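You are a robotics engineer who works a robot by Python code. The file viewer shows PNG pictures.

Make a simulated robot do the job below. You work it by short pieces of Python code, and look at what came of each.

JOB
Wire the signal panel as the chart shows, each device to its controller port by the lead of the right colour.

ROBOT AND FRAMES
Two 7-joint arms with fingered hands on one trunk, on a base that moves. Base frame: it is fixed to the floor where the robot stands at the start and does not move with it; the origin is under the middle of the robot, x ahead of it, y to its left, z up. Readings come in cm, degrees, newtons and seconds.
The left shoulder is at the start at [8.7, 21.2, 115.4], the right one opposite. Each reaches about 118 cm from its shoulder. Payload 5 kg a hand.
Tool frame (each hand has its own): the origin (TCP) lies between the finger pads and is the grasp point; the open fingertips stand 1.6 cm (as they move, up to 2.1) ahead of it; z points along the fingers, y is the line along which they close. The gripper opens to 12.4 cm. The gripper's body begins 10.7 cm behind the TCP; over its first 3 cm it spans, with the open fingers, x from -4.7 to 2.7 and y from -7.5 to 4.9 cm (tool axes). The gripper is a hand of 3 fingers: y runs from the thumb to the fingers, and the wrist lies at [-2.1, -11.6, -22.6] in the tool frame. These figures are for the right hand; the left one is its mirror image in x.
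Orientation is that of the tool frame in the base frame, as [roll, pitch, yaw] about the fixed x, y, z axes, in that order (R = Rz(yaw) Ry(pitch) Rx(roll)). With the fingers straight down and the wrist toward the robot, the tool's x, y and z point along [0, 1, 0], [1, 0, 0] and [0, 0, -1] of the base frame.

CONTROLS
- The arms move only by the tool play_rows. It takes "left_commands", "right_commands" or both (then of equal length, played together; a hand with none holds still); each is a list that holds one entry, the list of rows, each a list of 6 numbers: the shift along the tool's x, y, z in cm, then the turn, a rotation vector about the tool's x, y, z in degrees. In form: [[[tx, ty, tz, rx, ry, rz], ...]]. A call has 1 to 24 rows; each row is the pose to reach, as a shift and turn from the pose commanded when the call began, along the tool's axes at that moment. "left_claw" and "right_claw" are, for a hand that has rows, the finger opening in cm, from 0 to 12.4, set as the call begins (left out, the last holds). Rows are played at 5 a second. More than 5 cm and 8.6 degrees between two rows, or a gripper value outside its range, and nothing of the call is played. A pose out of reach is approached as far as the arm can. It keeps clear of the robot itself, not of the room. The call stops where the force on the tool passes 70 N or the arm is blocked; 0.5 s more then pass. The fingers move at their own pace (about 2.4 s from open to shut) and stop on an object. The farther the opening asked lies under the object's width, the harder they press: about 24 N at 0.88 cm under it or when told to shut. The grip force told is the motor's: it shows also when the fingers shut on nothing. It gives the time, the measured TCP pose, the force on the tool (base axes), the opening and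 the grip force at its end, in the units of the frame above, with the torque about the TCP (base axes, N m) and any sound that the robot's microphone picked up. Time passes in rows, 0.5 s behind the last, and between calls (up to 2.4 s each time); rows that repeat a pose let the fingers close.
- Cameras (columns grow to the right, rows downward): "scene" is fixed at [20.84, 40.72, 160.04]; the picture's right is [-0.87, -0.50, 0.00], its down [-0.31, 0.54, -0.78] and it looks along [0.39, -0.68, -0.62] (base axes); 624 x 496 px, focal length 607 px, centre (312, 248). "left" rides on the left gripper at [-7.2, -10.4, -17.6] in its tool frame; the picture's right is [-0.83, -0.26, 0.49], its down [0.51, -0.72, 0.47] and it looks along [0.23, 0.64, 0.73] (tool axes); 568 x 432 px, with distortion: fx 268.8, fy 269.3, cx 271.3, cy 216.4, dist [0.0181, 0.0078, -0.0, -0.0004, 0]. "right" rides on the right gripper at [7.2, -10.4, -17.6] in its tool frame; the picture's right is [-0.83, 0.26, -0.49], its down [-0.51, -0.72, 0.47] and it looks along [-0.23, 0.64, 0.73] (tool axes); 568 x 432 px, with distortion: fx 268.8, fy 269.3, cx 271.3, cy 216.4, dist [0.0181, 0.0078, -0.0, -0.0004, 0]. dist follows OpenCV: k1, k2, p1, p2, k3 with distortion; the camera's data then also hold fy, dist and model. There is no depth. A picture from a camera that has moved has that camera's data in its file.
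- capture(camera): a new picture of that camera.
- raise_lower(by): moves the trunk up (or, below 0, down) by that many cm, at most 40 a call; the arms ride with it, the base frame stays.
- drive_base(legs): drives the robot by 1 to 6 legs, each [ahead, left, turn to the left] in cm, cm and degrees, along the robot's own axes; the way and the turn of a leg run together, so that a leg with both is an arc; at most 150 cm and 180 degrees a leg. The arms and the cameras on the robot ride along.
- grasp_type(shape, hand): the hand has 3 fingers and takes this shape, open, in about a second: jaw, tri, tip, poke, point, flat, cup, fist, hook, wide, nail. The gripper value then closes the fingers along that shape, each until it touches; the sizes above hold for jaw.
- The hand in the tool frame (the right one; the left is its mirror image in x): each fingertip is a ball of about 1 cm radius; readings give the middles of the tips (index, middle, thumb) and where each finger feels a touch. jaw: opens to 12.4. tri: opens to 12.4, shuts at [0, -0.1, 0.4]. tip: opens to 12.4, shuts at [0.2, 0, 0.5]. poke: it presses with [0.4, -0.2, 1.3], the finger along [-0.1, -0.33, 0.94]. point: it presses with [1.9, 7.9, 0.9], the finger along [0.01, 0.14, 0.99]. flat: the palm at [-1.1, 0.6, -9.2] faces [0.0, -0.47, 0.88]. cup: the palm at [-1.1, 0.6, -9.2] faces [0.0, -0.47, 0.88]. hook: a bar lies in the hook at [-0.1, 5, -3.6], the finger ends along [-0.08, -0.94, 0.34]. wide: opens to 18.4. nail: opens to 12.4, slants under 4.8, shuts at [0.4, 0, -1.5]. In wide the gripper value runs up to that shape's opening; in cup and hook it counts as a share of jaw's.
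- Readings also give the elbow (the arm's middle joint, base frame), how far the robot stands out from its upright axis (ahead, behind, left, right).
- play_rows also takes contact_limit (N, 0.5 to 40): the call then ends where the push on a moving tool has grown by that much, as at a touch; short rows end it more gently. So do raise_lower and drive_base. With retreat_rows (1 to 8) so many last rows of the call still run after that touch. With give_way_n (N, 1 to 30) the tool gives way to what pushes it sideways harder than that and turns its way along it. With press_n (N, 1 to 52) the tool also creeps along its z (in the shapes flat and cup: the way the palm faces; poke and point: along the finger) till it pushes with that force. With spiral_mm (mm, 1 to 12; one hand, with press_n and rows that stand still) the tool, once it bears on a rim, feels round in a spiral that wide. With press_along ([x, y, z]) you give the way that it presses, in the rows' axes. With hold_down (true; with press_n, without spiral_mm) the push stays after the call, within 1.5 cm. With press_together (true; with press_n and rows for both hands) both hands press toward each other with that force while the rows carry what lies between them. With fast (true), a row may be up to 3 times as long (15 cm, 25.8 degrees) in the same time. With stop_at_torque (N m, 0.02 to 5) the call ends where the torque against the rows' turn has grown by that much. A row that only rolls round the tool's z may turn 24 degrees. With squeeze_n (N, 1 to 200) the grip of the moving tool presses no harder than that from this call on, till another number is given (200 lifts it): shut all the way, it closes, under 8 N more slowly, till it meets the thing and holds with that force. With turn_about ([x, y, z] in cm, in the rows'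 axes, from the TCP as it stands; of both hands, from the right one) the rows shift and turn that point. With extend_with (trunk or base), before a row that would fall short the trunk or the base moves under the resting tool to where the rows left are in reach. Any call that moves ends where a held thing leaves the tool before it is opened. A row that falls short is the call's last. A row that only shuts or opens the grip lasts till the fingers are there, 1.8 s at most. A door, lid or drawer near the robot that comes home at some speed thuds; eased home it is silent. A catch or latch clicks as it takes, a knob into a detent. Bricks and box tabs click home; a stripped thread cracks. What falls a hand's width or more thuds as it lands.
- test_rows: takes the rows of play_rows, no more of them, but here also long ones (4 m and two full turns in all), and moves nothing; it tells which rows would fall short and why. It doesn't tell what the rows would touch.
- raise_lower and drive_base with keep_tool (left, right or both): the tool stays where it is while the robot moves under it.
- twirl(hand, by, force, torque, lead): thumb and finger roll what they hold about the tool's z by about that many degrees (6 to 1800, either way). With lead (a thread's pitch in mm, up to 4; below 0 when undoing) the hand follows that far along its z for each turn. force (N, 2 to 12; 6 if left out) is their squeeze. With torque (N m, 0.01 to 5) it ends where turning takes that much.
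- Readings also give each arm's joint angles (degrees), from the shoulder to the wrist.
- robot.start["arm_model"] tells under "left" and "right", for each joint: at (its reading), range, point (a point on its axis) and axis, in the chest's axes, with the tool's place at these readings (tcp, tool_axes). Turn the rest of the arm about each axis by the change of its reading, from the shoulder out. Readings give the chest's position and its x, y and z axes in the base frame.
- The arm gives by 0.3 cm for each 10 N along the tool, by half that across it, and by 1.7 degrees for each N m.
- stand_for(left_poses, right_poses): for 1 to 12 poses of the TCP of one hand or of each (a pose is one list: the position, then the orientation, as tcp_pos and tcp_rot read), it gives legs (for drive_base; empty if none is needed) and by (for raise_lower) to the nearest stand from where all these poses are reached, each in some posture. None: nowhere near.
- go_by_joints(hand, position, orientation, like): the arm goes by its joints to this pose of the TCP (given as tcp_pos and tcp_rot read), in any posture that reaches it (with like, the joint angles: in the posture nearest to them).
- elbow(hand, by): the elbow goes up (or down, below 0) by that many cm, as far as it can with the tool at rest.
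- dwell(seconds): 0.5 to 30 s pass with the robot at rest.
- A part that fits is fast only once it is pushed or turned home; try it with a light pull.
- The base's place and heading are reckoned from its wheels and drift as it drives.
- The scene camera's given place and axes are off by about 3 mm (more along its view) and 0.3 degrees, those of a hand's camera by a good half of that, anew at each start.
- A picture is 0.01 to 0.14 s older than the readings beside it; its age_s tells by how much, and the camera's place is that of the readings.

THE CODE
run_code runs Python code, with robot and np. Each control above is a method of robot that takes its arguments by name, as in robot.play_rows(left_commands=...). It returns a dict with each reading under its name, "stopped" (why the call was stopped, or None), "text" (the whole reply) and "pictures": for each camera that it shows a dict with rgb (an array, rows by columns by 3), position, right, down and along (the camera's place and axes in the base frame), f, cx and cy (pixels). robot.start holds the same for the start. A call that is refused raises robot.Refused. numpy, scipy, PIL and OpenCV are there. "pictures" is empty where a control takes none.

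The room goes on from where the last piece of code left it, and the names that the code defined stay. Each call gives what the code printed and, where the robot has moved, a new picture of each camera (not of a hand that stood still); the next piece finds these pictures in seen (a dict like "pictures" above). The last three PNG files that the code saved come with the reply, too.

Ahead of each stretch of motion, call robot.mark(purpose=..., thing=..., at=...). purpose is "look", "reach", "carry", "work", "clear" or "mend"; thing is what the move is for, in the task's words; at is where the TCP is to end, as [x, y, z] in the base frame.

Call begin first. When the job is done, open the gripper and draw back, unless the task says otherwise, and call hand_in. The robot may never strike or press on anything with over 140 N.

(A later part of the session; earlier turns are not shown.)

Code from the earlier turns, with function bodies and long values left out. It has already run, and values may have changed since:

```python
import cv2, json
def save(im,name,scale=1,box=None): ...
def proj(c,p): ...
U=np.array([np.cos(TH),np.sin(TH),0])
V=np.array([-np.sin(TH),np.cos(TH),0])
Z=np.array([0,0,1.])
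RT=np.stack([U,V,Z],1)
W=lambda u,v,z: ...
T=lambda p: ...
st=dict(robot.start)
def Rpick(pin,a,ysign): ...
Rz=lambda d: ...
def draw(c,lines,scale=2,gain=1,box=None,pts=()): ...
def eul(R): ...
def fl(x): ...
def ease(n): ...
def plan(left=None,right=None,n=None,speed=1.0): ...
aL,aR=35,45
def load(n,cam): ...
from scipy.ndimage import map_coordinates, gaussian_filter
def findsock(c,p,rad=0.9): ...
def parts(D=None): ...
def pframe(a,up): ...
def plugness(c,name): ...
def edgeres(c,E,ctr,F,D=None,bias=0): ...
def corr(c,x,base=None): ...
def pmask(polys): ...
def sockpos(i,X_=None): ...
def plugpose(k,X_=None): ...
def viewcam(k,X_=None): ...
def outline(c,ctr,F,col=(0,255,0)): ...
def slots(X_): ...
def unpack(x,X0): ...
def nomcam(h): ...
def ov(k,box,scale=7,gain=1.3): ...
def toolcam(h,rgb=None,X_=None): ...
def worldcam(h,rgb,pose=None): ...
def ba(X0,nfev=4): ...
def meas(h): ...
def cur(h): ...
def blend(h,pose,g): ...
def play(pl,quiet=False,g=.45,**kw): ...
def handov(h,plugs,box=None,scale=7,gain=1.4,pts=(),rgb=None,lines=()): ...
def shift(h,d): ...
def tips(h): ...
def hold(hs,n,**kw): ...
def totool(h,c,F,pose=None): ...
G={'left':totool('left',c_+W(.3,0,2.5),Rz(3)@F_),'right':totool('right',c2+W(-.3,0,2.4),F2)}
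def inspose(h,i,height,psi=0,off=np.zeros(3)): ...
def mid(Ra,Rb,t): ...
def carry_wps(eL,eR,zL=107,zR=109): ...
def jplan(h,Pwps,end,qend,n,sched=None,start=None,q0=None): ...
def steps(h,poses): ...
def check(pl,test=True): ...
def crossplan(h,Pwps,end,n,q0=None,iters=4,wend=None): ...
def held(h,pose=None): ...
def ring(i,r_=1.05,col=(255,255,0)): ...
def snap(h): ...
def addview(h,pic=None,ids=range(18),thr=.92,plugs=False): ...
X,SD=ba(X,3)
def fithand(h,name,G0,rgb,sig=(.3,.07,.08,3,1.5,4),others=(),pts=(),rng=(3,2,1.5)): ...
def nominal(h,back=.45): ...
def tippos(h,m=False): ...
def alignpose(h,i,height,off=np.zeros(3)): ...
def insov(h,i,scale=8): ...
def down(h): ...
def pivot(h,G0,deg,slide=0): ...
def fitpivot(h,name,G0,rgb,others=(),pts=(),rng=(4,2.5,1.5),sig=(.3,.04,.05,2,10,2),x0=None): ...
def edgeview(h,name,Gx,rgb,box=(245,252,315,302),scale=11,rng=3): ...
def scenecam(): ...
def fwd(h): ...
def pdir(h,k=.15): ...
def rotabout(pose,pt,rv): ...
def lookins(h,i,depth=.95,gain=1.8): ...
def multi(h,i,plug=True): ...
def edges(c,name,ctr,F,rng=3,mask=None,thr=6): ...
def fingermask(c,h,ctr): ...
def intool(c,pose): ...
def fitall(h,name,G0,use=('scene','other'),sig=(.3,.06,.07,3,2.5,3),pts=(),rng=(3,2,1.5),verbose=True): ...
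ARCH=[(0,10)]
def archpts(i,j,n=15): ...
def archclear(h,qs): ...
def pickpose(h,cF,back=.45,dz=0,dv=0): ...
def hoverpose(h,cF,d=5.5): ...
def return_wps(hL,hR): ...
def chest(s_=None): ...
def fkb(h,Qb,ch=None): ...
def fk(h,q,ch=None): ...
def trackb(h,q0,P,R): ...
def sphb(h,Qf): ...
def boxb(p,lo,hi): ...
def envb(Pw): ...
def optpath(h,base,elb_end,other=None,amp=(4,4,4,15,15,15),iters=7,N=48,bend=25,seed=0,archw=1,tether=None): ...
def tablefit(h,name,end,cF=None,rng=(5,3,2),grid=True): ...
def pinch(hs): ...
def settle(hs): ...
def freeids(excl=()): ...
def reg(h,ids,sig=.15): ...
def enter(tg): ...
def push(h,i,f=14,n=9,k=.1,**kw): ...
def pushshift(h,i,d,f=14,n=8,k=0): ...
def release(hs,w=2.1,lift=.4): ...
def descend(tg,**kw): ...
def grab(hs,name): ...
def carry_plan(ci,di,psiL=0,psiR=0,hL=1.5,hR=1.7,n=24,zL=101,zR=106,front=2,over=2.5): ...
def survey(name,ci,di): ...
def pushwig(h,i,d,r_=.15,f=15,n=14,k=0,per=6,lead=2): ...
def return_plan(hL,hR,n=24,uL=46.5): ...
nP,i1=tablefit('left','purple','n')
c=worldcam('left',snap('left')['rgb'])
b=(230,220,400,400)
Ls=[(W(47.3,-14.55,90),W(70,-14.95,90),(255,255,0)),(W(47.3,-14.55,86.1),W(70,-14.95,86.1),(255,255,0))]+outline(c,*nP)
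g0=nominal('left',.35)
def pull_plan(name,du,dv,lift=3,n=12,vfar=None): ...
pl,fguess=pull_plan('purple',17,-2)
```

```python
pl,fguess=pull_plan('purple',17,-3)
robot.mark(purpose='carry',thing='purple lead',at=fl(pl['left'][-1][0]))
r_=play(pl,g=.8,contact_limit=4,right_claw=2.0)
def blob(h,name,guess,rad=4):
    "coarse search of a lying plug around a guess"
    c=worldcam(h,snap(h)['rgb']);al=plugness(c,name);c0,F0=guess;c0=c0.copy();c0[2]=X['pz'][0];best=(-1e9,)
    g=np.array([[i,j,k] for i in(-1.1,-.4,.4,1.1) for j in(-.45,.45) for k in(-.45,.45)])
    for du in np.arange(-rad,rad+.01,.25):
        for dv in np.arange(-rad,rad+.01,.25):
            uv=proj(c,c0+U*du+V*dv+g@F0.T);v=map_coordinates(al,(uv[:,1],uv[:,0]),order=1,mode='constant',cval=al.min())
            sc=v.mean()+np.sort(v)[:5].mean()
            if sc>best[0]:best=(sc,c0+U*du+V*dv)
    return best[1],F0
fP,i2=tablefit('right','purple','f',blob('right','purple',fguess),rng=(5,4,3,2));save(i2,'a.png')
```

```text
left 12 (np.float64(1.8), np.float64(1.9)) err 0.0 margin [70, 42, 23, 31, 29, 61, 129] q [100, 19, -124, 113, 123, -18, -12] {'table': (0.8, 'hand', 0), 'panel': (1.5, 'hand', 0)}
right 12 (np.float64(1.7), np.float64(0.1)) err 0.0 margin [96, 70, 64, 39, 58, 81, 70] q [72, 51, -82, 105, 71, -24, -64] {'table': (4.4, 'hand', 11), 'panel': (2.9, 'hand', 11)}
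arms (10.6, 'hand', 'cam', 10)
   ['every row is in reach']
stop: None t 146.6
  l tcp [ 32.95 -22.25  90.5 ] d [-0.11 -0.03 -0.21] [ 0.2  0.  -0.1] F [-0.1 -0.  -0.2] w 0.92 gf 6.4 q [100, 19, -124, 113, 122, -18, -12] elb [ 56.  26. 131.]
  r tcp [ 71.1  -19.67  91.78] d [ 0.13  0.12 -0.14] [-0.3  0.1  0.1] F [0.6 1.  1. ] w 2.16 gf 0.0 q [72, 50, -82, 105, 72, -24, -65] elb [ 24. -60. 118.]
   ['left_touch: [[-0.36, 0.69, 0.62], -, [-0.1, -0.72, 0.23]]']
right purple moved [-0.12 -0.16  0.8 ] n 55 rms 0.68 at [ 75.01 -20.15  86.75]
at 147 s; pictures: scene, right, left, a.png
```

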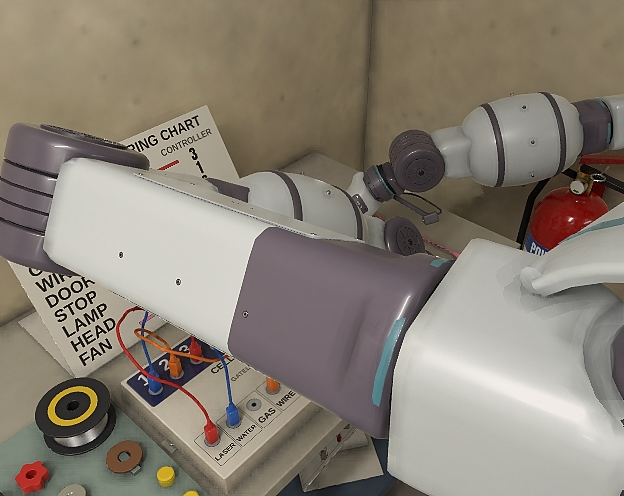

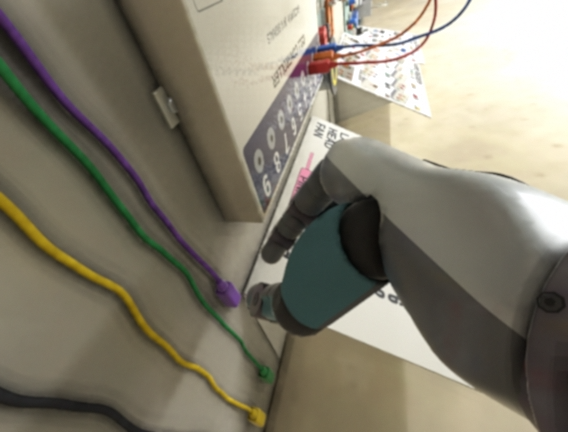

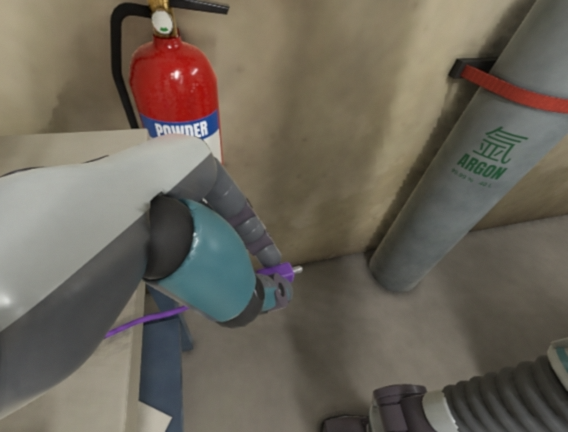

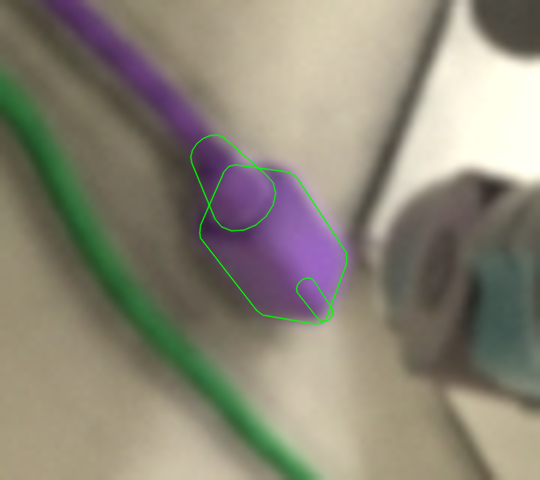

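```python
def topview(h,ctr,z=86.35,half=(6,5),ppc=45,lines=()):
    c=worldcam(h,snap(h)['rgb']);t=T(ctr);us=np.arange(t[0]+half[0],t[0]-half[0],-1/ppc);vs=np.arange(t[1]+half[1],t[1]-half[1],-1/ppc)
    A,B=np.meshgrid(us,vs,indexing='ij');uv=proj(c,np.stack([A,B,np.full_like(A,z)],-1)@RT.T).astype(np.float32)
    im=np.clip(cv2.remap(c['rgb'],uv[...,0],uv[...,1],cv2.INTER_CUBIC)*1.4,0,255).astype(np.uint8)
    for u in np.arange(np.ceil(us[-1]/2)*2,us[0],2):y=int((us[0]-u)*ppc);cv2.line(im,(0,y),(im.shape[1],y),(0,255,255),1);cv2.putText(im,'%g'%u,(2,y-2),0,.4,(255,0,0),1)
    for v in np.arange(np.ceil(vs[-1]),vs[0],1):x=int((vs[0]-v)*ppc);cv2.line(im,(x,0),(x,im.shape[0]),(0,255,255),1);cv2.putText(im,'%g'%v,(x+2,12),0,.4,(255,0,0),1)
    return im
save(topview('right',fP[0]-U*1),'a.png');print(st['right_fingertips'])
```

```text
[[0.19, 1.94, 0.5], [-1.17, -0.48, -5.75], [-0.01, -2.02, 0.28]]
at 147 s; pictures: a.png
```

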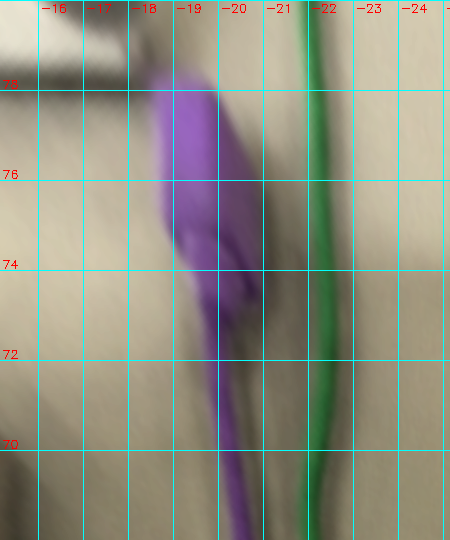

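```python
robot.mark(purpose='reach',thing='purple far plug',at=fl(pickpose('right',fP)[0]))
r_=descend({'right':(fP,.42)},contact_limit=6)
grab(['right'],'purple')
```

```text
stop: stopped in row 7 (right hand): the force on the tool changed by as much as was asked; the commanded pose now lies on the row's line, as far along as the tool got t 149.7
  r tcp [ 74.08 -19.86  88.15] d [-0.27 -0.14  0.42] [ 0.3 -0.2 -0.1] F [ 0.7 -2.8  0.4] w 2.24 gf 0.0 q [71, 47, -83, 97, 82, -21, -77] elb [ 26. -58. 117.]
   ['left_touch: [[-0.29, 0.76, 0.59], -, [-0.09, -0.67, 0.36]]', 'right_touch: [[0.84, 4.8, -3.8], -, -]', "stopped in row 7 (right hand): the force on the tool changed by as much as was asked; the commanded pose now lies on the row's line, as far along as the tool got"]
stop: None t 150.4
  r tcp [ 74.23 -19.97  88.16] d [ 0.14 -0.1   0.01] [0.1 0.  0.1] F [ 1.8 -4.   3.8] w 2.02 gf 0.0 q [71, 47, -83, 97, 82, -21, -77] elb [ 26. -58. 117.]
   ['left_mean force: [-0.1, -0.18, -0.08]', 'left_touch: [[-0.28, 0.71, 0.61], -, [-0.06, -0.67, 0.22]]', 'right_mean force: [-0.24, -3.31, 2.21]', 'right_touch: [[1.13, 4.7, -3.8], -, -]']
stop: None t 152.4
  r tcp [ 74.36 -19.71  87.87] d [ 0.14  0.26 -0.29] [-0.2 -0.  -0. ] F [-0.6  0.2  4.2] w 0.86 gf 13.7 q [71, 46, -83, 97, 81, -21, -76] elb [ 26. -58. 117.]
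   ['left_mean force: [-0.12, 0.04, 0.24]', 'left_touch: [[-0.34, 0.67, 0.64], -, [-0.08, -0.7, 0.28]]', 'right_mean force: [-0.56, -0.6, 3.6]', 'right_touch: [[0.37, 0.48, 0.55], -, [0.19, -0.94, 0.51]]']
[[[0.37, 1.13, 0.49], [-0.15, -1.66, 0.38]]]
right fit [ 0.44 -0.12 -0.05  0.1  -0.1   4.6 ] n [20] rms 0.83
at 152 s; pictures: scene, right, a.png
```

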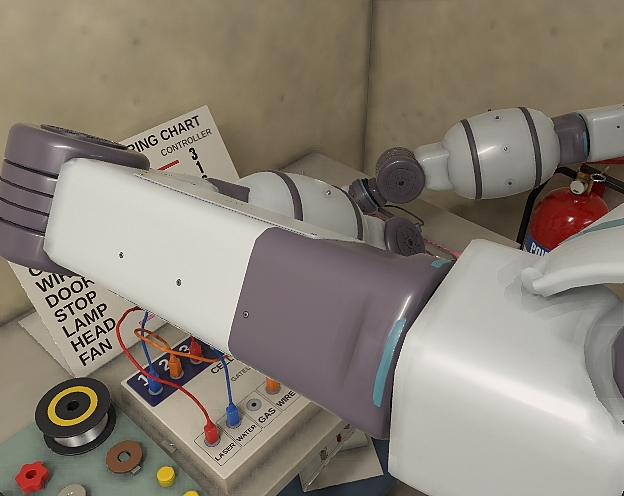

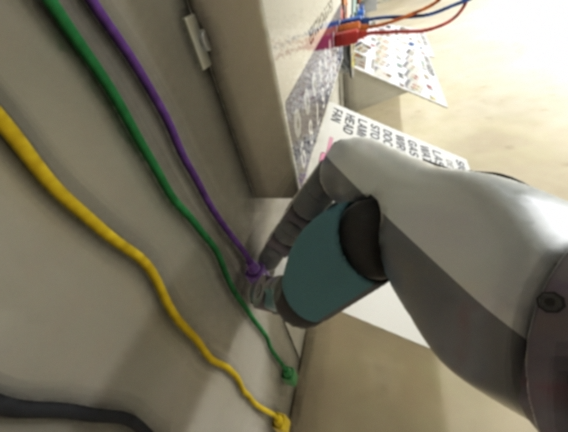

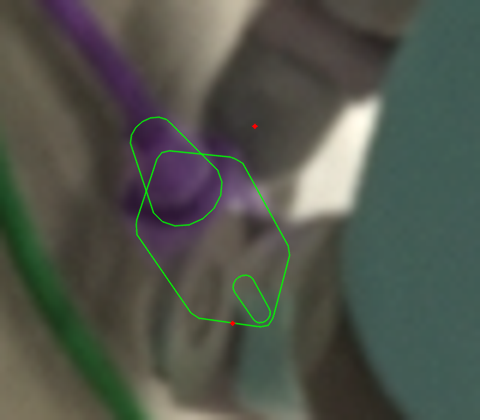

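```python
robot.mark(purpose='mend',thing='purple far plug',at=fl(cur('right')[0]+W(1.3,.45,0)))
pl=plan(left=[shift('left',W(1.4,0,0))],right=[shift('right',W(.5,.1,.35)),shift('right',W(1.35,.45,.15))],n=4)
r_=play(pl,g=.7)
r_=hold(['right'],3,right_claw=1.6)
r_=settle(['right'])
save(np.hstack([handov('right',[],box=(215,235,305,315),scale=6,gain=1.8)]),'a.png');print(st['right_fingertips'])
```

```text
stop: None t 153.8
  l tcp [ 34.3  -22.38  90.37] d [-0.06 -0.13 -0.17] [ 0.  0. -0.] F [ 0.7  0.1 -0.2] w 0.92 gf 6.3 q [99, 20, -122, 111, 123, -21, -13] elb [ 56.  27. 130.]
  r tcp [ 75.47 -19.44  87.99] d [-0.24 -0.18 -0.03] [-0.1  0.1 -0. ] F [ 1.1 -0.9  2.1] w 0.72 gf 14.4 q [71, 45, -83, 95, 83, -22, -78] elb [ 27. -57. 117.]
   ['left_touch: [[-0.3, 0.72, 0.63], -, [-0.1, -0.72, 0.36]]', 'right_touch: [[0.42, 0.58, 0.55], -, [0.38, -0.8, 0.42]]']
stop: None t 155.5
  r tcp [ 75.59 -19.51  87.87] d [ 0.04 -0.12 -0.13] [0.1 0.  0. ] F [-0.7 -0.4 -0.1] w 1.53 gf 0.0 q [71, 45, -83, 95, 83, -22, -78] elb [ 27. -57. 117.]
   ['left_mean force: [-0.05, -0.15, -0.45]', 'left_touch: [[-0.3, 0.69, 0.57], -, [-0.09, -0.71, 0.28]]', 'right_mean force: [0.12, -0.12, 1.11]']
stop: None t 156.4
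  r tcp [ 75.53 -19.44  87.53] d [-0.03  0.   -0.41] [ 0.2  0.1 -0. ] F [ 1.1 -0.1  2.1] w 1.51 gf 0.0 q [71, 45, -83, 94, 83, -22, -79] elb [ 27. -57. 117.]
   ['left_mean force: [0.07, -0.45, 0.08]', 'left_touch: [[-0.32, 0.75, 0.63], -, [0.0, -0.65, 0.36]]', 'right_mean force: [-0.12, -0.4, 0.32]', 'right_touch: [[1.37, 4.17, -4.95], -, -]']
[[0.19, 1.81, 0.51], [-1.17, -0.44, -5.71], [0.07, -1.94, 0.37]]
at 156 s; pictures: scene, right, left, a.png
```

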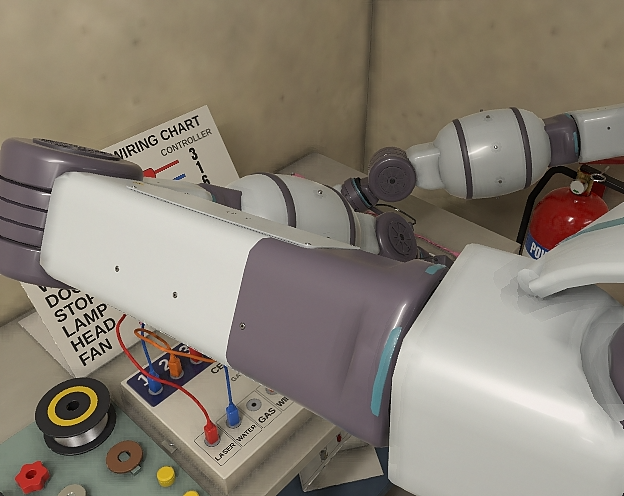

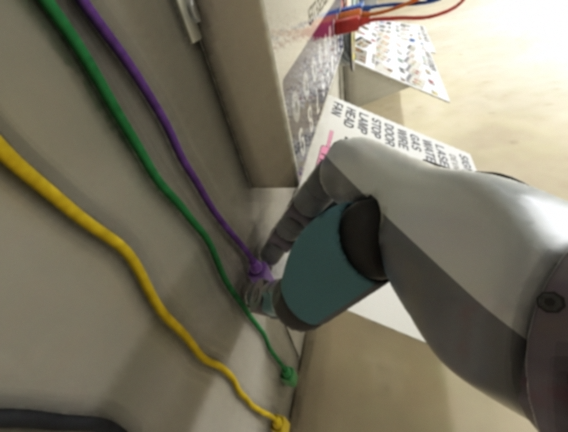

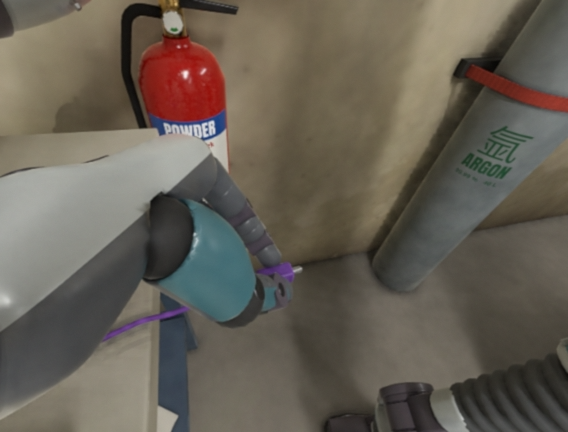

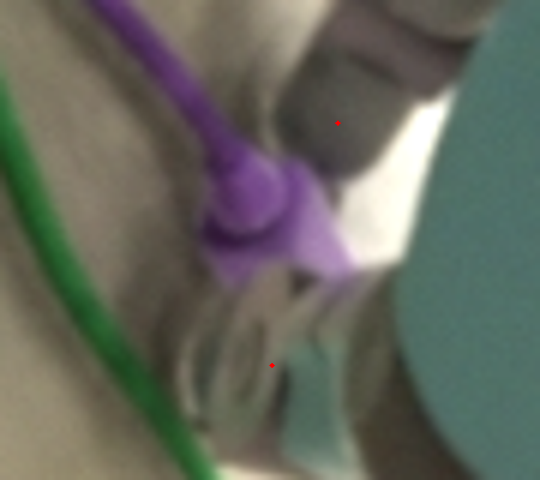

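```python
pinch(['right'])
G['right']=fithand('right','purple',nominal('right',.5),snap('right')['rgb'],sig=(.4,.07,.05,2,.7,4))
save(handov('right',[held('right')],box=(225,240,305,310),scale=6,gain=1.8),'a.png')
def carry_plan(ci,di,psiL=0,psiR=0,hL=1.5,hR=1.7,n=24,zL=101,zR=106,front=2,over=2.5,r0=(-1,0,3),l0=(.5,0,3),uL=47.5):
    eL=inspose('left',di,hL,psiL);eR=inspose('right',ci,hR,psiR)
    (pl_,Rl),(pr_,Rr_)=cur('left'),cur('right');a,b=T(pl_),T(pr_);ea,eb=T(eL[0]),T(eR[0])
    lv=lambda t:a[1]+(ea[1]-a[1])*t;rv=lambda t:b[1]+(eb[1]-b[1])*t
    ul=lambda t:a[0]+(48-a[0])*t
    L=[(pl_+W(*l0),Rl),(W(ul(.7),lv(.15),zL-4),mid(Rl,eL[1],.15)),(W(uL,lv(.6),zL),mid(Rl,eL[1],.6)),(W(ea[0]-front,lv(.97),ea[2]+over),mid(Rl,eL[1],.96)),eL]
    R_=[(pr_+W(*r0),Rr_),(W(b[0]+(70-b[0])*.45,rv(.1),zR-6),mid(Rr_,eR[1],.15)),(W(70,rv(.55),zR),mid(Rr_,eR[1],.6)),(W(eb[0]+.5,rv(.95),eb[2]+5),mid(Rr_,eR[1],.96)),eR]
    base=plan(left=L,right=R_,n=n)
    pL_,QL=optpath('left',base['left'],120,bend=15,amp=(2.5,3,3,15,15,15))
    PLp=np.array([p for p,R in pL_]);lim=np.maximum(np.linalg.norm(pl_-pr_)-.2-9*np.minimum(1,ease(n)*3),33)
    pR_,QR=optpath('right',base['right'],113,other=QL,tether=(PLp,lim))
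    pl={'left':pL_,'right':pR_};print('gap',[round(np.linalg.norm(a[0]-b[0])) for a,b in zip(pL_,pR_)][::2]);print('L',[T(p).round(0).tolist() for p,R in pL_[11::2]]);check(pl);return pl
pl=carry_plan(3,14,psiL=-6,psiR=15,zL=99,zR=104,r0=(0,-.6,3),l0=(3,0,2),n=22)
```

```text
stop: None t 158.2
  r tcp [ 75.62 -19.27  87.73] d [0.09 0.16 0.2 ] [ 0.1 -0.3  0.1] F [0.1 0.5 3.4] w 0.88 gf 14.3 q [71, 45, -83, 94, 83, -21, -79] elb [ 27. -57. 117.]
   ['left_mean force: [-0.11, -0.22, -0.16]', 'left_touch: [[-0.3, 0.74, 0.68], -, [-0.07, -0.68, 0.28]]', 'right_mean force: [0.17, 0.72, 3.85]', 'right_touch: [[0.33, 0.87, 0.8], -, [0.06, -0.71, 0.25]]']
[[[0.31, 1.36, 0.48], [-0.04, -1.4, 0.31]]]
right fit [ 0.06  0.12  0.09  0.12  0.23 -1.54] n [27] rms 0.87
left cost 20 arch 3.1 hard 26.2 elbow z [130.0, 136.0, 141.0, 140.0, 128.0, 122.0] q6 [-22.0, -27.0, -20.0, -16.0, -38.0, -53.0] bump [  0.   0.  -2.  -6.  -0. -19.]
right cost 18 arch 3.5 hard 3.0 elbow z [117.0, 122.0, 123.0, 122.0, 119.0, 113.0] q6 [-22.0, -36.0, -43.0, -39.0, -34.0, -32.0] bump [-1. -0.  0.  2.  9.  3.]
gap [41, 35, 29, 27, 25, 24, 23, 21, 20, 18, 16]
L [[48.0, -11.0, 97.0], [49.0, -9.0, 97.0], [49.0, -6.0, 97.0], [49.0, -3.0, 97.0], [50.0, -1.0, 97.0], [52.0, -1.0, 94.0]]
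left 22 (np.float64(2.8), np.float64(6.1)) err 0.0 margin [53, 44, 15, 1, 39, 62, 146] q [77, 56, -107, 140, -11, -52, 11] {'panel': (3.2, 'hand', 21)}
right 22 (np.float64(3.4), np.float64(7.2)) err 0.0 margin [87, 56, 64, 39, 71, 72, 94] q [68, 33, -78, 103, 60, -32, 58] {'table': (1.5, 'hand', 0), 'panel': (1.2, 'hand', 0), 'chart': (3.0, 'hand', 0)}
arms (6.6, 'hand', 'cam', 4)
   ['every row is in reach']
at 158 s; pictures: scene, right, a.png
```

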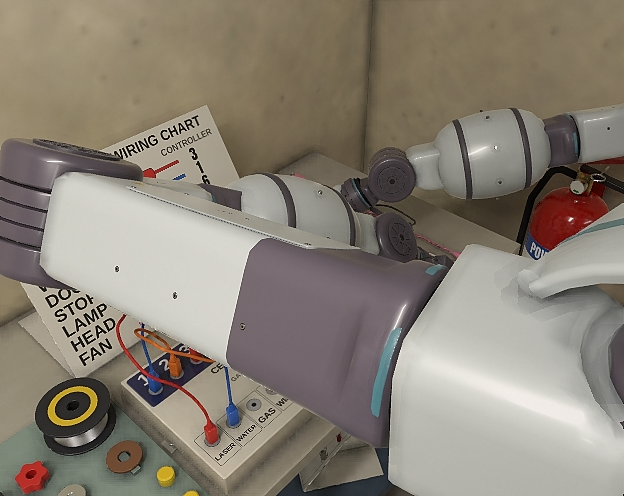

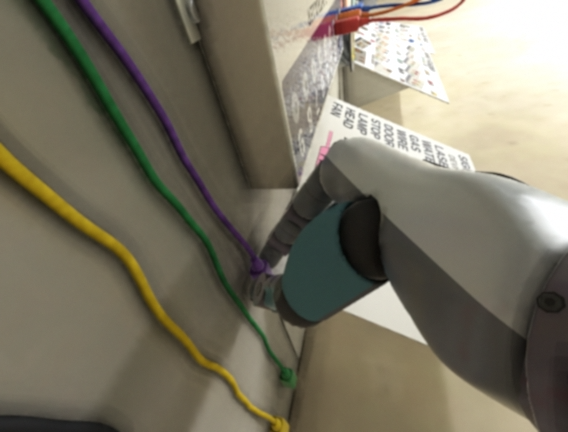

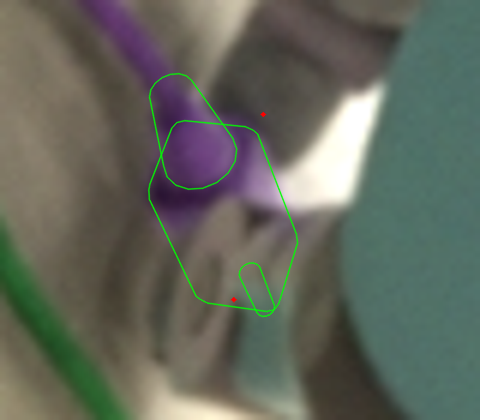

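```python
robot.mark(purpose='carry',thing='purple lead',at=fl(pl['left'][-1][0]))
r_=play(pl,g=.8)
survey('purple',3,14)
```

```text
stop: None t 163.2
  l tcp [52.14 -0.87 94.51] d [-0.19 -0.07  0.13] [ 0.3 -0.  -0.1] F [-0.5 -0.5 -1. ] w 0.92 gf 6.6 q [74, 57, -105, 140, -10, -52, 8] elb [ 40.  54. 120.]
  r tcp [65.68  5.75 94.52] d [-0.18 -0.02 -0.3 ] [-0.2  0.1  0.1] F [-0.9 -0.2 -0.3] w 0.74 gf 6.2 q [68, 33, -78, 102, 60, -32, 57] elb [ 32. -50. 112.]
   ['left_touch: [[-0.34, 0.73, 0.55], -, [-0.09, -0.67, 0.31]]', 'right_touch: [[0.2, 0.68, 0.44], -, [0.18, -0.64, 0.44]]']
left sockets [13, 15] hand err [ 0.04  0.12 -0.04] [ 0.04 -0.   -0.01] res 0.7
left fit [ 0.06 -0.   -0.   -0.22 -0.09 -0.18] sd [1.8 1.6 1. ] hand err [ 0.04 -0.01  0.03] n [39, 18] rms 0.5
right sockets [5, 6] hand err [-0.07  0.05 -0.02] [ 0.02  0.01 -0.03] res 0.4
right fit [ 0.    0.05  0.    2.24 -0.83  0.74] sd [2.1 0.6 0.8] hand err [-0.02  0.04 -0.07] n [26, 21, 21] rms 0.63
left tip [-0.09  0.09  1.52] axis [-0.    0.01 -1.  ] est-meas [ 0.1   0.13 -0.05]
right tip [-0.2   0.11  1.42] axis [ 0.04 -0.01 -1.  ] est-meas [-0.05  0.1  -0.03]
at 163 s; pictures: scene, right, left, a.png
```

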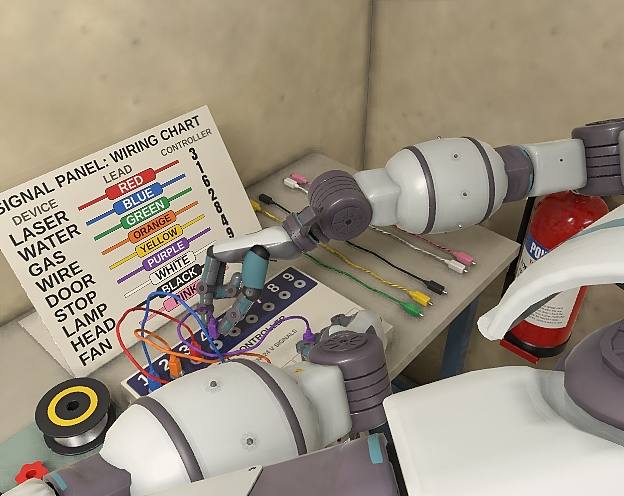

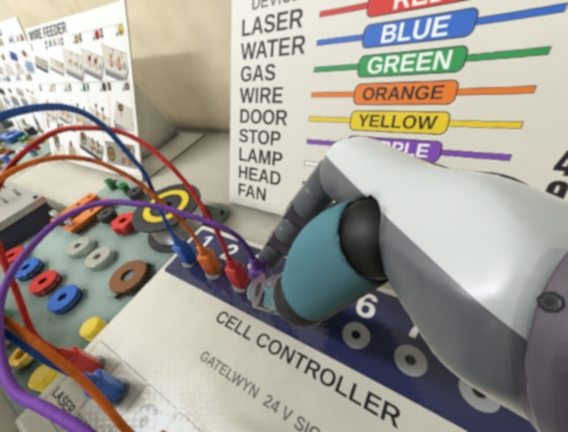

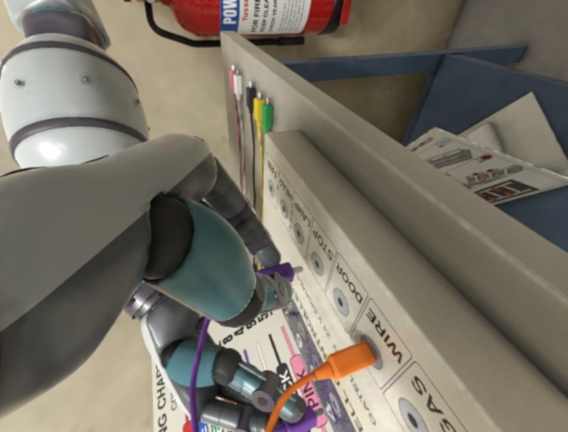

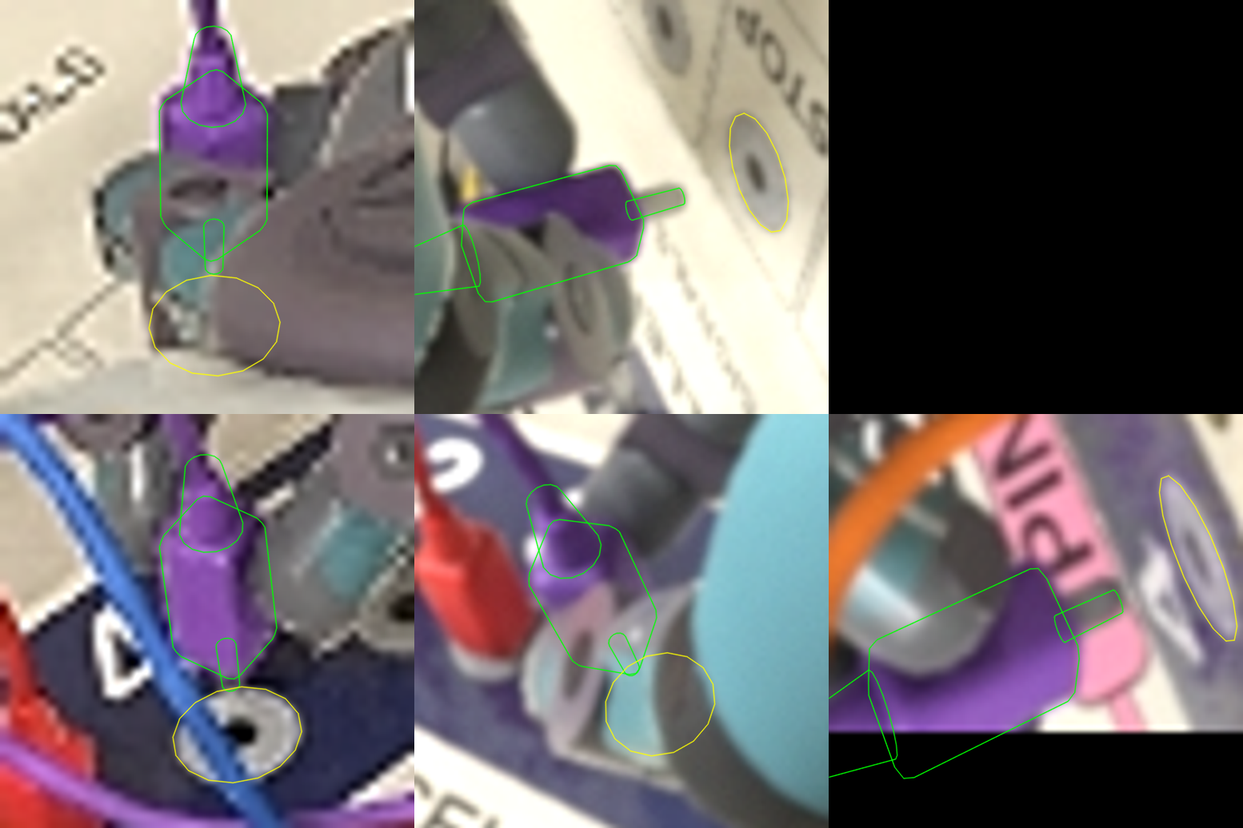

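```python
def plugin(name,ci,di,label):
    robot.mark(purpose='work',thing=label,at=fl(alignpose('left',di,-.95)[0]))
    enter({'left':di,'right':ci})
    okL=pushwig('left',di,fwd('left')*.2-cur('left')[1][:,1]*.08,r_=.14,n=11,k=.07,lead=3)
    okR=False
    if okL:
        robot.mark(purpose='work',thing=label,at=fl(alignpose('right',ci,-.95)[0]))
        okR=pushwig('right',ci,fwd('right')*.1,r_=.14,n=11,k=.07,lead=3)
    if not(okL and okR):save(np.vstack([lookins('left',di),lookins('right',ci)]),'a.png',.85)
    return okL,okR
print(plugin('purple',3,14,'purple plugs into STOP and port 4'))
```

```text
stop: None t 164.7
  l tcp [52.39 -0.77 92.83] d [0.06 0.04 0.01] [-0.3  0.  -0.2] F [-1.2 -1.1  2.8] w 0.91 gf 10.8 q [72, 57, -104, 138, -13, -50, 10] elb [ 40.  54. 120.]
  r tcp [66.04  5.47 93.12] d [ 0.09 -0.24  0.19] [-0.1 -0.1  0.1] F [ 0.7 -0.1  3.5] w 0.75 gf 12.5 q [68, 32, -79, 100, 65, -31, 54] elb [ 32. -49. 112.]
   ['left_touch: [[-0.29, 0.72, 0.51], -, [-0.08, -0.69, 0.32]]', 'right_touch: [[0.3, 0.7, 0.59], -, [0.08, -0.64, 0.41]]']
left push: tip [ 0.11 -0.02 -0.86] F [-5.2  0.2 10.7] gf 14.1 ['heard: snap'] [[-0.32, 1.41, 0.53], [-0.06, -1.39, 0.42]]
right push: tip [ 0.19 -0.1  -1.51] F [-0.8 -3.2 12.5] gf 14.0 ['heard: snap'] [[0.4, 1.27, 0.52], [0.17, -1.39, 0.26]]
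(True, True)
at 170 s; pictures: scene, right, left
```

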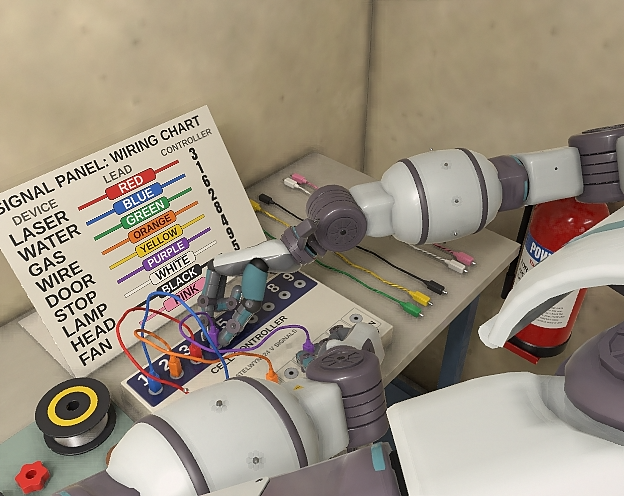

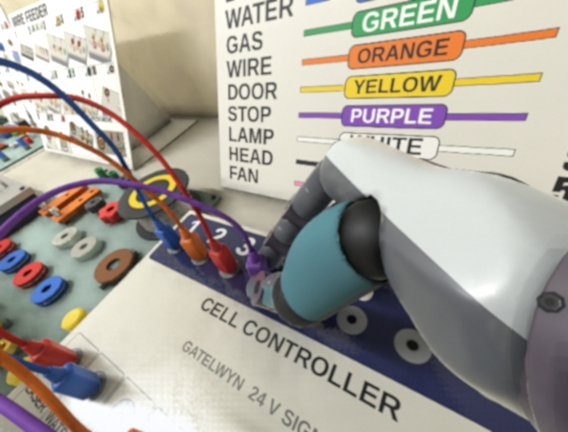

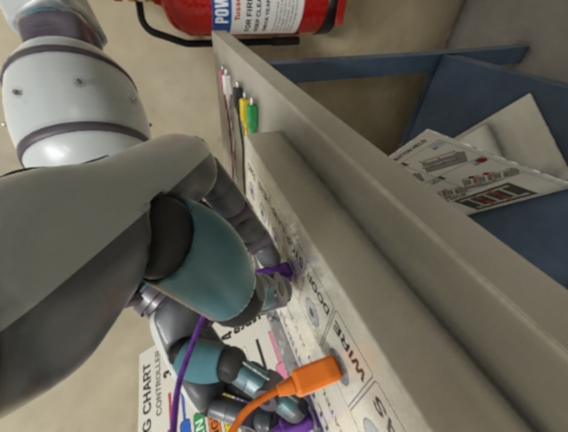

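```python
ARCH.append((3,14))
robot.mark(purpose='clear',thing='purple plugs',at=fl(cur('left')[0]))
release(['left','right'],lift=.7)
X['plug'][('black','n')][1]+=.4;X['plug'][('black','f')][1]+=.6
pl=return_plan(hoverpose('left',plugpose(('black','n'))),hoverpose('right',plugpose(('black','f'))),n=20)
```

```text
released [(1.89, array([-0.1,  0.2,  0.4]), array([0.05, 0.07, 0.25])), (2.15, array([0.9, 2.1, 2.4]), array([-0.04, -0.1 , -0.02]))] ['right_touch: [-, -, [-0.62, -2.31, 1.5]]']
left cost 38 arch 0.7 hard 15.2 elbow z [119.0, 124.0, 138.0, 138.0, 133.0] q6 [-51.0, -40.0, -15.0, -25.0, -36.0] bump [  1.   1.  -0.  -9.  11. -14.]
right cost 12 arch 1.1 hard 5.3 elbow z [112.0, 119.0, 122.0, 124.0, 122.0] q6 [-31.0, -33.0, -30.0, -28.0, -33.0] bump [-1.  0. -1. -2. -6. -3.]
left 20 (np.float64(2.9), np.float64(7.7)) err 0.0 margin [58, 36, 22, 2, 28, 63, 140] q [92, 13, -107, 78, 136, -47, -32] {'table': (4.6, 'hand', 19), 'panel': (1.2, 'hand', 0)}
right 20 (np.float64(3.9), np.float64(7.5)) err 0.0 margin [87, 56, 63, 40, 53, 79, 61] q [73, 39, -72, 71, 111, -36, -111] {'table': (4.1, 'hand', 19), 'panel': (1.5, 'hand', 0)}
arms (5.4, 'hand', 'cam', 12)
   ['every row is in reach']
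at 172 s; pictures: scene, right, left
```

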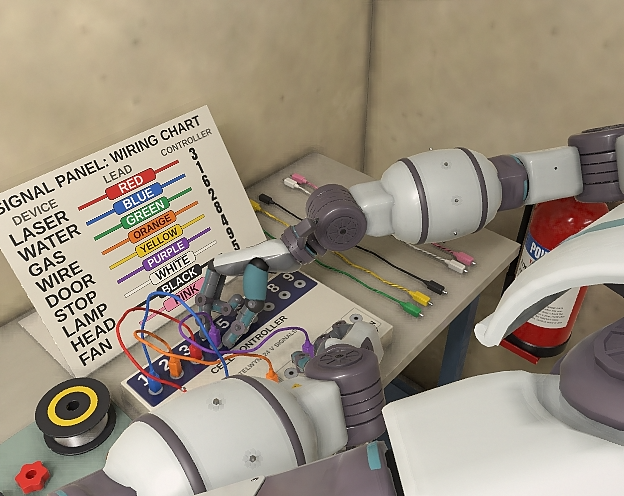

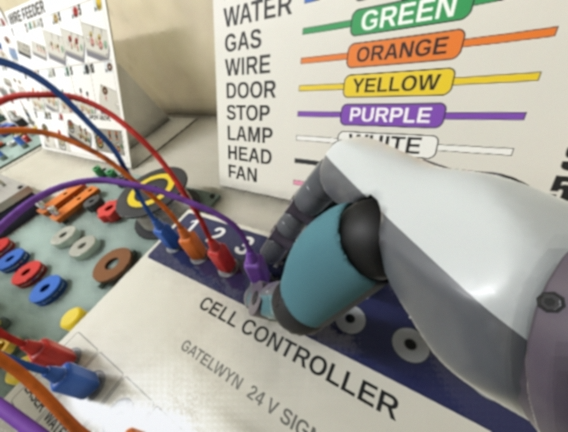

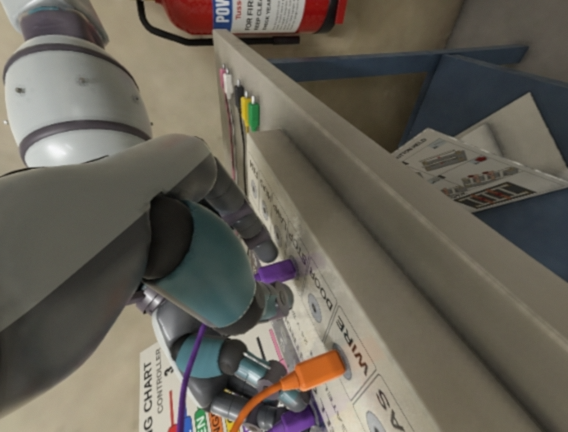

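```python
robot.mark(purpose='reach',thing='black lead',at=fl(pickpose('left',plugpose(('black','n')))[0]))
r_=play(pl,g=.8,left_claw=1.8,right_claw=1.8)
nP,i1=tablefit('left','black','n',rng=(5,4,3,2));fP,i2=tablefit('right','black','f',rng=(5,4,3,2));save(np.hstack([i1,i2]),'a.png');print(st['left_fingertips'],st['right_fingertips'])
```

```text
stop: None t 176.8
  l tcp [ 53.23 -30.52  92.05] d [ 0.28  0.   -0.03] [-0.1 -0.1  0.3] F [0.  0.3 0. ] w 1.56 gf 0.0 q [91, 13, -105, 78, 134, -48, -31] elb [ 56.  20. 125.]
  r tcp [ 87.59 -30.84  91.48] d [ 0.12 -0.09 -0.09] [ 0.1  0.  -0.2] F [0.2 0.6 0.2] w 1.62 gf 0.0 q [73, 39, -71, 70, 110, -37, -111] elb [ 31. -54. 117.]
left black moved [ 0.06 -0.21 -0.09] n 52 rms 0.32 at [ 49.08 -30.52  86.75]
right black moved [-0.3   0.25 -1.47] n 41 rms 0.85 at [ 91.72 -30.42  86.75]
[[-0.24, 1.81, 0.64], [1.32, -0.47, -5.77], [0.03, -2.0, 0.41]] [[0.2, 1.84, 0.47], [-1.27, -0.48, -5.68], [-0.1, -2.03, 0.39]]
at 177 s; pictures: scene, right, left, a.png
```

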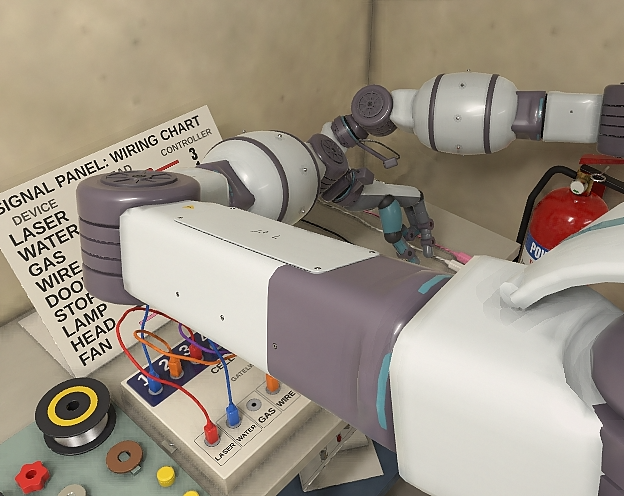

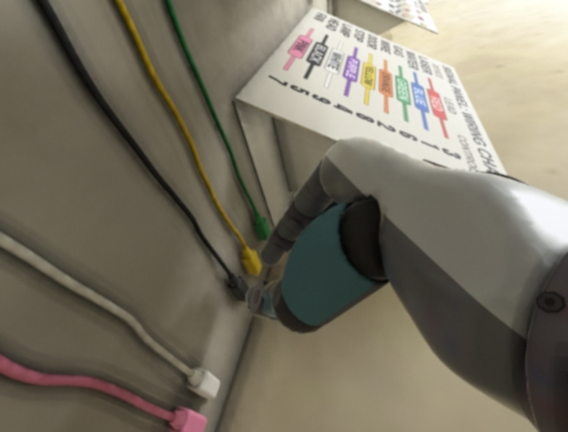

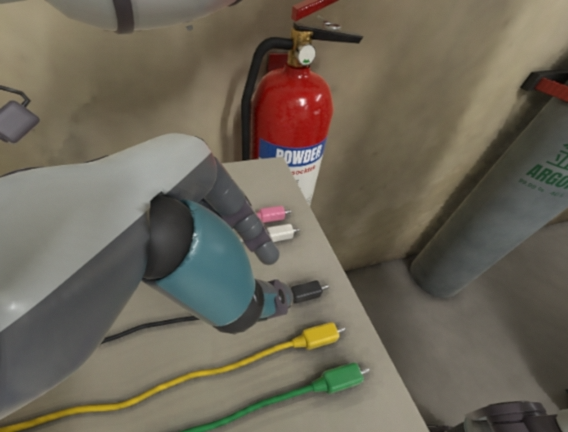

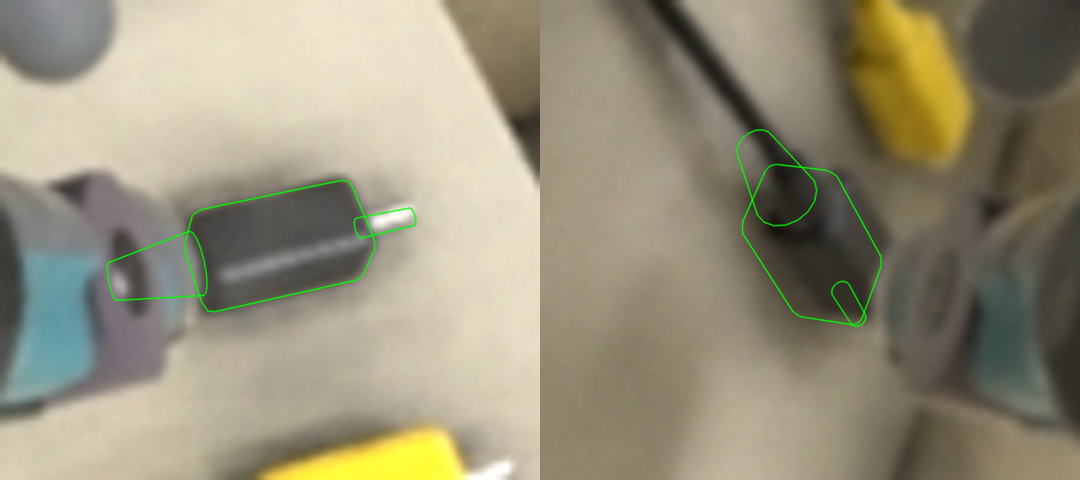

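```python
fP=(W(92.0,-30.33,86.75),Rz(0)@pframe(U,Z))
r_=descend({'left':(nP,0),'right':(fP,0)},contact_limit=8)
settle(['left','right']);pinch(['left','right'])
ims=[]
for h in('left','right'):
    G[h]=nominal(h,.35 if h=='left' else .45)
    if h=='left':G[h]=fithand(h,'black',G[h],snap(h)['rgb'],sig=(.3,.06,.04,2,.7,3))
    ims.append(handov(h,[held(h)],box=(235,240,315,310) if h=='left' else (225,240,305,310),scale=7,gain=2.2))
save(np.hstack(ims),'a.png')
pl=carry_plan(4,16,psiL=-6,psiR=22,zL=99,zR=104,n=22)
```

```text
stop: None t 179.7
  l tcp [ 49.86 -30.56  87.79] d [0.06 0.06 0.17] [-0.  -0.1 -0.1] F [0.8 0.2 2.7] w 1.56 gf 0.1 q [88, 13, -107, 79, 132, -44, -31] elb [ 55.  20. 122.]
  r tcp [ 91.08 -30.12  87.76] d [-0.26  0.18  0.03] [0.3 0.2 0.3] F [0.3 0.1 0.3] w 1.62 gf 0.1 q [71, 32, -68, 59, 111, -39, -118] elb [ 34. -49. 114.]
   ['left_touch: [-, -, [0.83, -2.18, 1.51]]', 'right_touch: [[0.65, 2.08, 1.69], -, -]']
stop: None t 180.8
  l tcp [ 49.84 -30.56  87.78] d [0.02 0.05 0.11] [-0.  -0.1 -0. ] F [ 0.7 -0.3  3.5] w 1.62 gf 0.0 q [88, 12, -107, 79, 132, -45, -31] elb [ 55.  20. 122.]
  r tcp [ 91.07 -30.17  87.73] d [-0.19  0.08 -0.01] [ 0.3 -0.1  0. ] F [-0.2 -0.1  4.8] w 1.81 gf 0.0 q [71, 32, -68, 58, 112, -39, -118] elb [ 34. -49. 114.]
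   ['left_mean force: [0.72, -0.06, 3.06]', 'left_touch: [-, -, [0.83, -2.27, 1.53]]', 'right_mean force: [0.44, -0.48, 3.21]', 'right_touch: [[0.59, 2.1, 1.64], -, -]']
stop: None t 183.2
  l tcp [ 49.81 -30.58  87.62] d [-0.04 -0.02 -0.16] [ 0.1 -0.   0. ] F [ 0.1 -0.3  3.4] w 1.12 gf 13.6 q [88, 13, -107, 79, 132, -45, -31] elb [ 55.  20. 122.]
  r tcp [ 91.06 -30.08  87.77] d [-0.01  0.09  0.04] [-0.2  0.3 -0.3] F [0.  0.8 2.6] w 1.1 gf 13.9 q [71, 32, -68, 59, 111, -38, -117] elb [ 34. -49. 114.]
   ['left_mean force: [0.3, 0.4, 3.93]', 'left_touch: [[-0.23, 0.61, 0.54], -, [0.08, -1.01, 0.46]]', 'right_mean force: [0.18, 0.19, 3.5]', 'right_touch: [[0.38, 1.13, 0.74], -, [0.14, -0.41, 0.24]]']
[[[-0.25, 1.34, 0.46], [-0.16, -1.61, 0.29]], [[0.2, 1.59, 0.5], [-0.01, -1.29, 0.3]]]
left fit [-0.1  -0.01 -0.   -0.06  0.03 -0.68] n [33] rms 0.44
left cost 35 arch -1.2 hard 16.0 elbow z [123.0, 134.0, 144.0, 141.0, 129.0, 122.0] q6 [-45.0, -34.0, -23.0, -24.0, -45.0, -58.0] bump [ -0.   1.  -1.   1.  -2. -19.]
right cost 11 arch 3.5 hard 5.9 elbow z [115.0, 122.0, 126.0, 125.0, 121.0, 115.0] q6 [-38.0, -35.0, -35.0, -38.0, -38.0, -33.0] bump [ 0. -0. -1. -8. -7. -0.]
gap [41, 38, 34, 31, 28, 26, 24, 22, 21, 20, 18]
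L [[47.0, -17.0, 98.0], [47.0, -15.0, 98.0], [48.0, -13.0, 98.0], [49.0, -11.0, 98.0], [50.0, -9.0, 97.0], [52.0, -8.0, 94.0]]
left 22 (np.float64(2.5), np.float64(6.1)) err 0.01 margin [51, 36, 18, 4, 32, 57, 142] q [82, 45, -112, 136, -15, -57, 22] {'table': (1.2, 'hand', 0), 'panel': (3.3, 'hand', 21)}
right 22 (np.float64(3.4), np.float64(7.6)) err 0.0 margin [84, 57, 63, 37, 54, 76, 58] q [71, 35, -80, 98, 84, -32, 34] {'table': (1.6, 'hand', 0), 'panel': (3.5, 'hand', 21), 'chart': (5.9, 'hand', 3)}
arms (6.5, 'hand', 'cam', 11)
   ['every row is in reach']
at 183 s; pictures: scene, right, left, a.png
```

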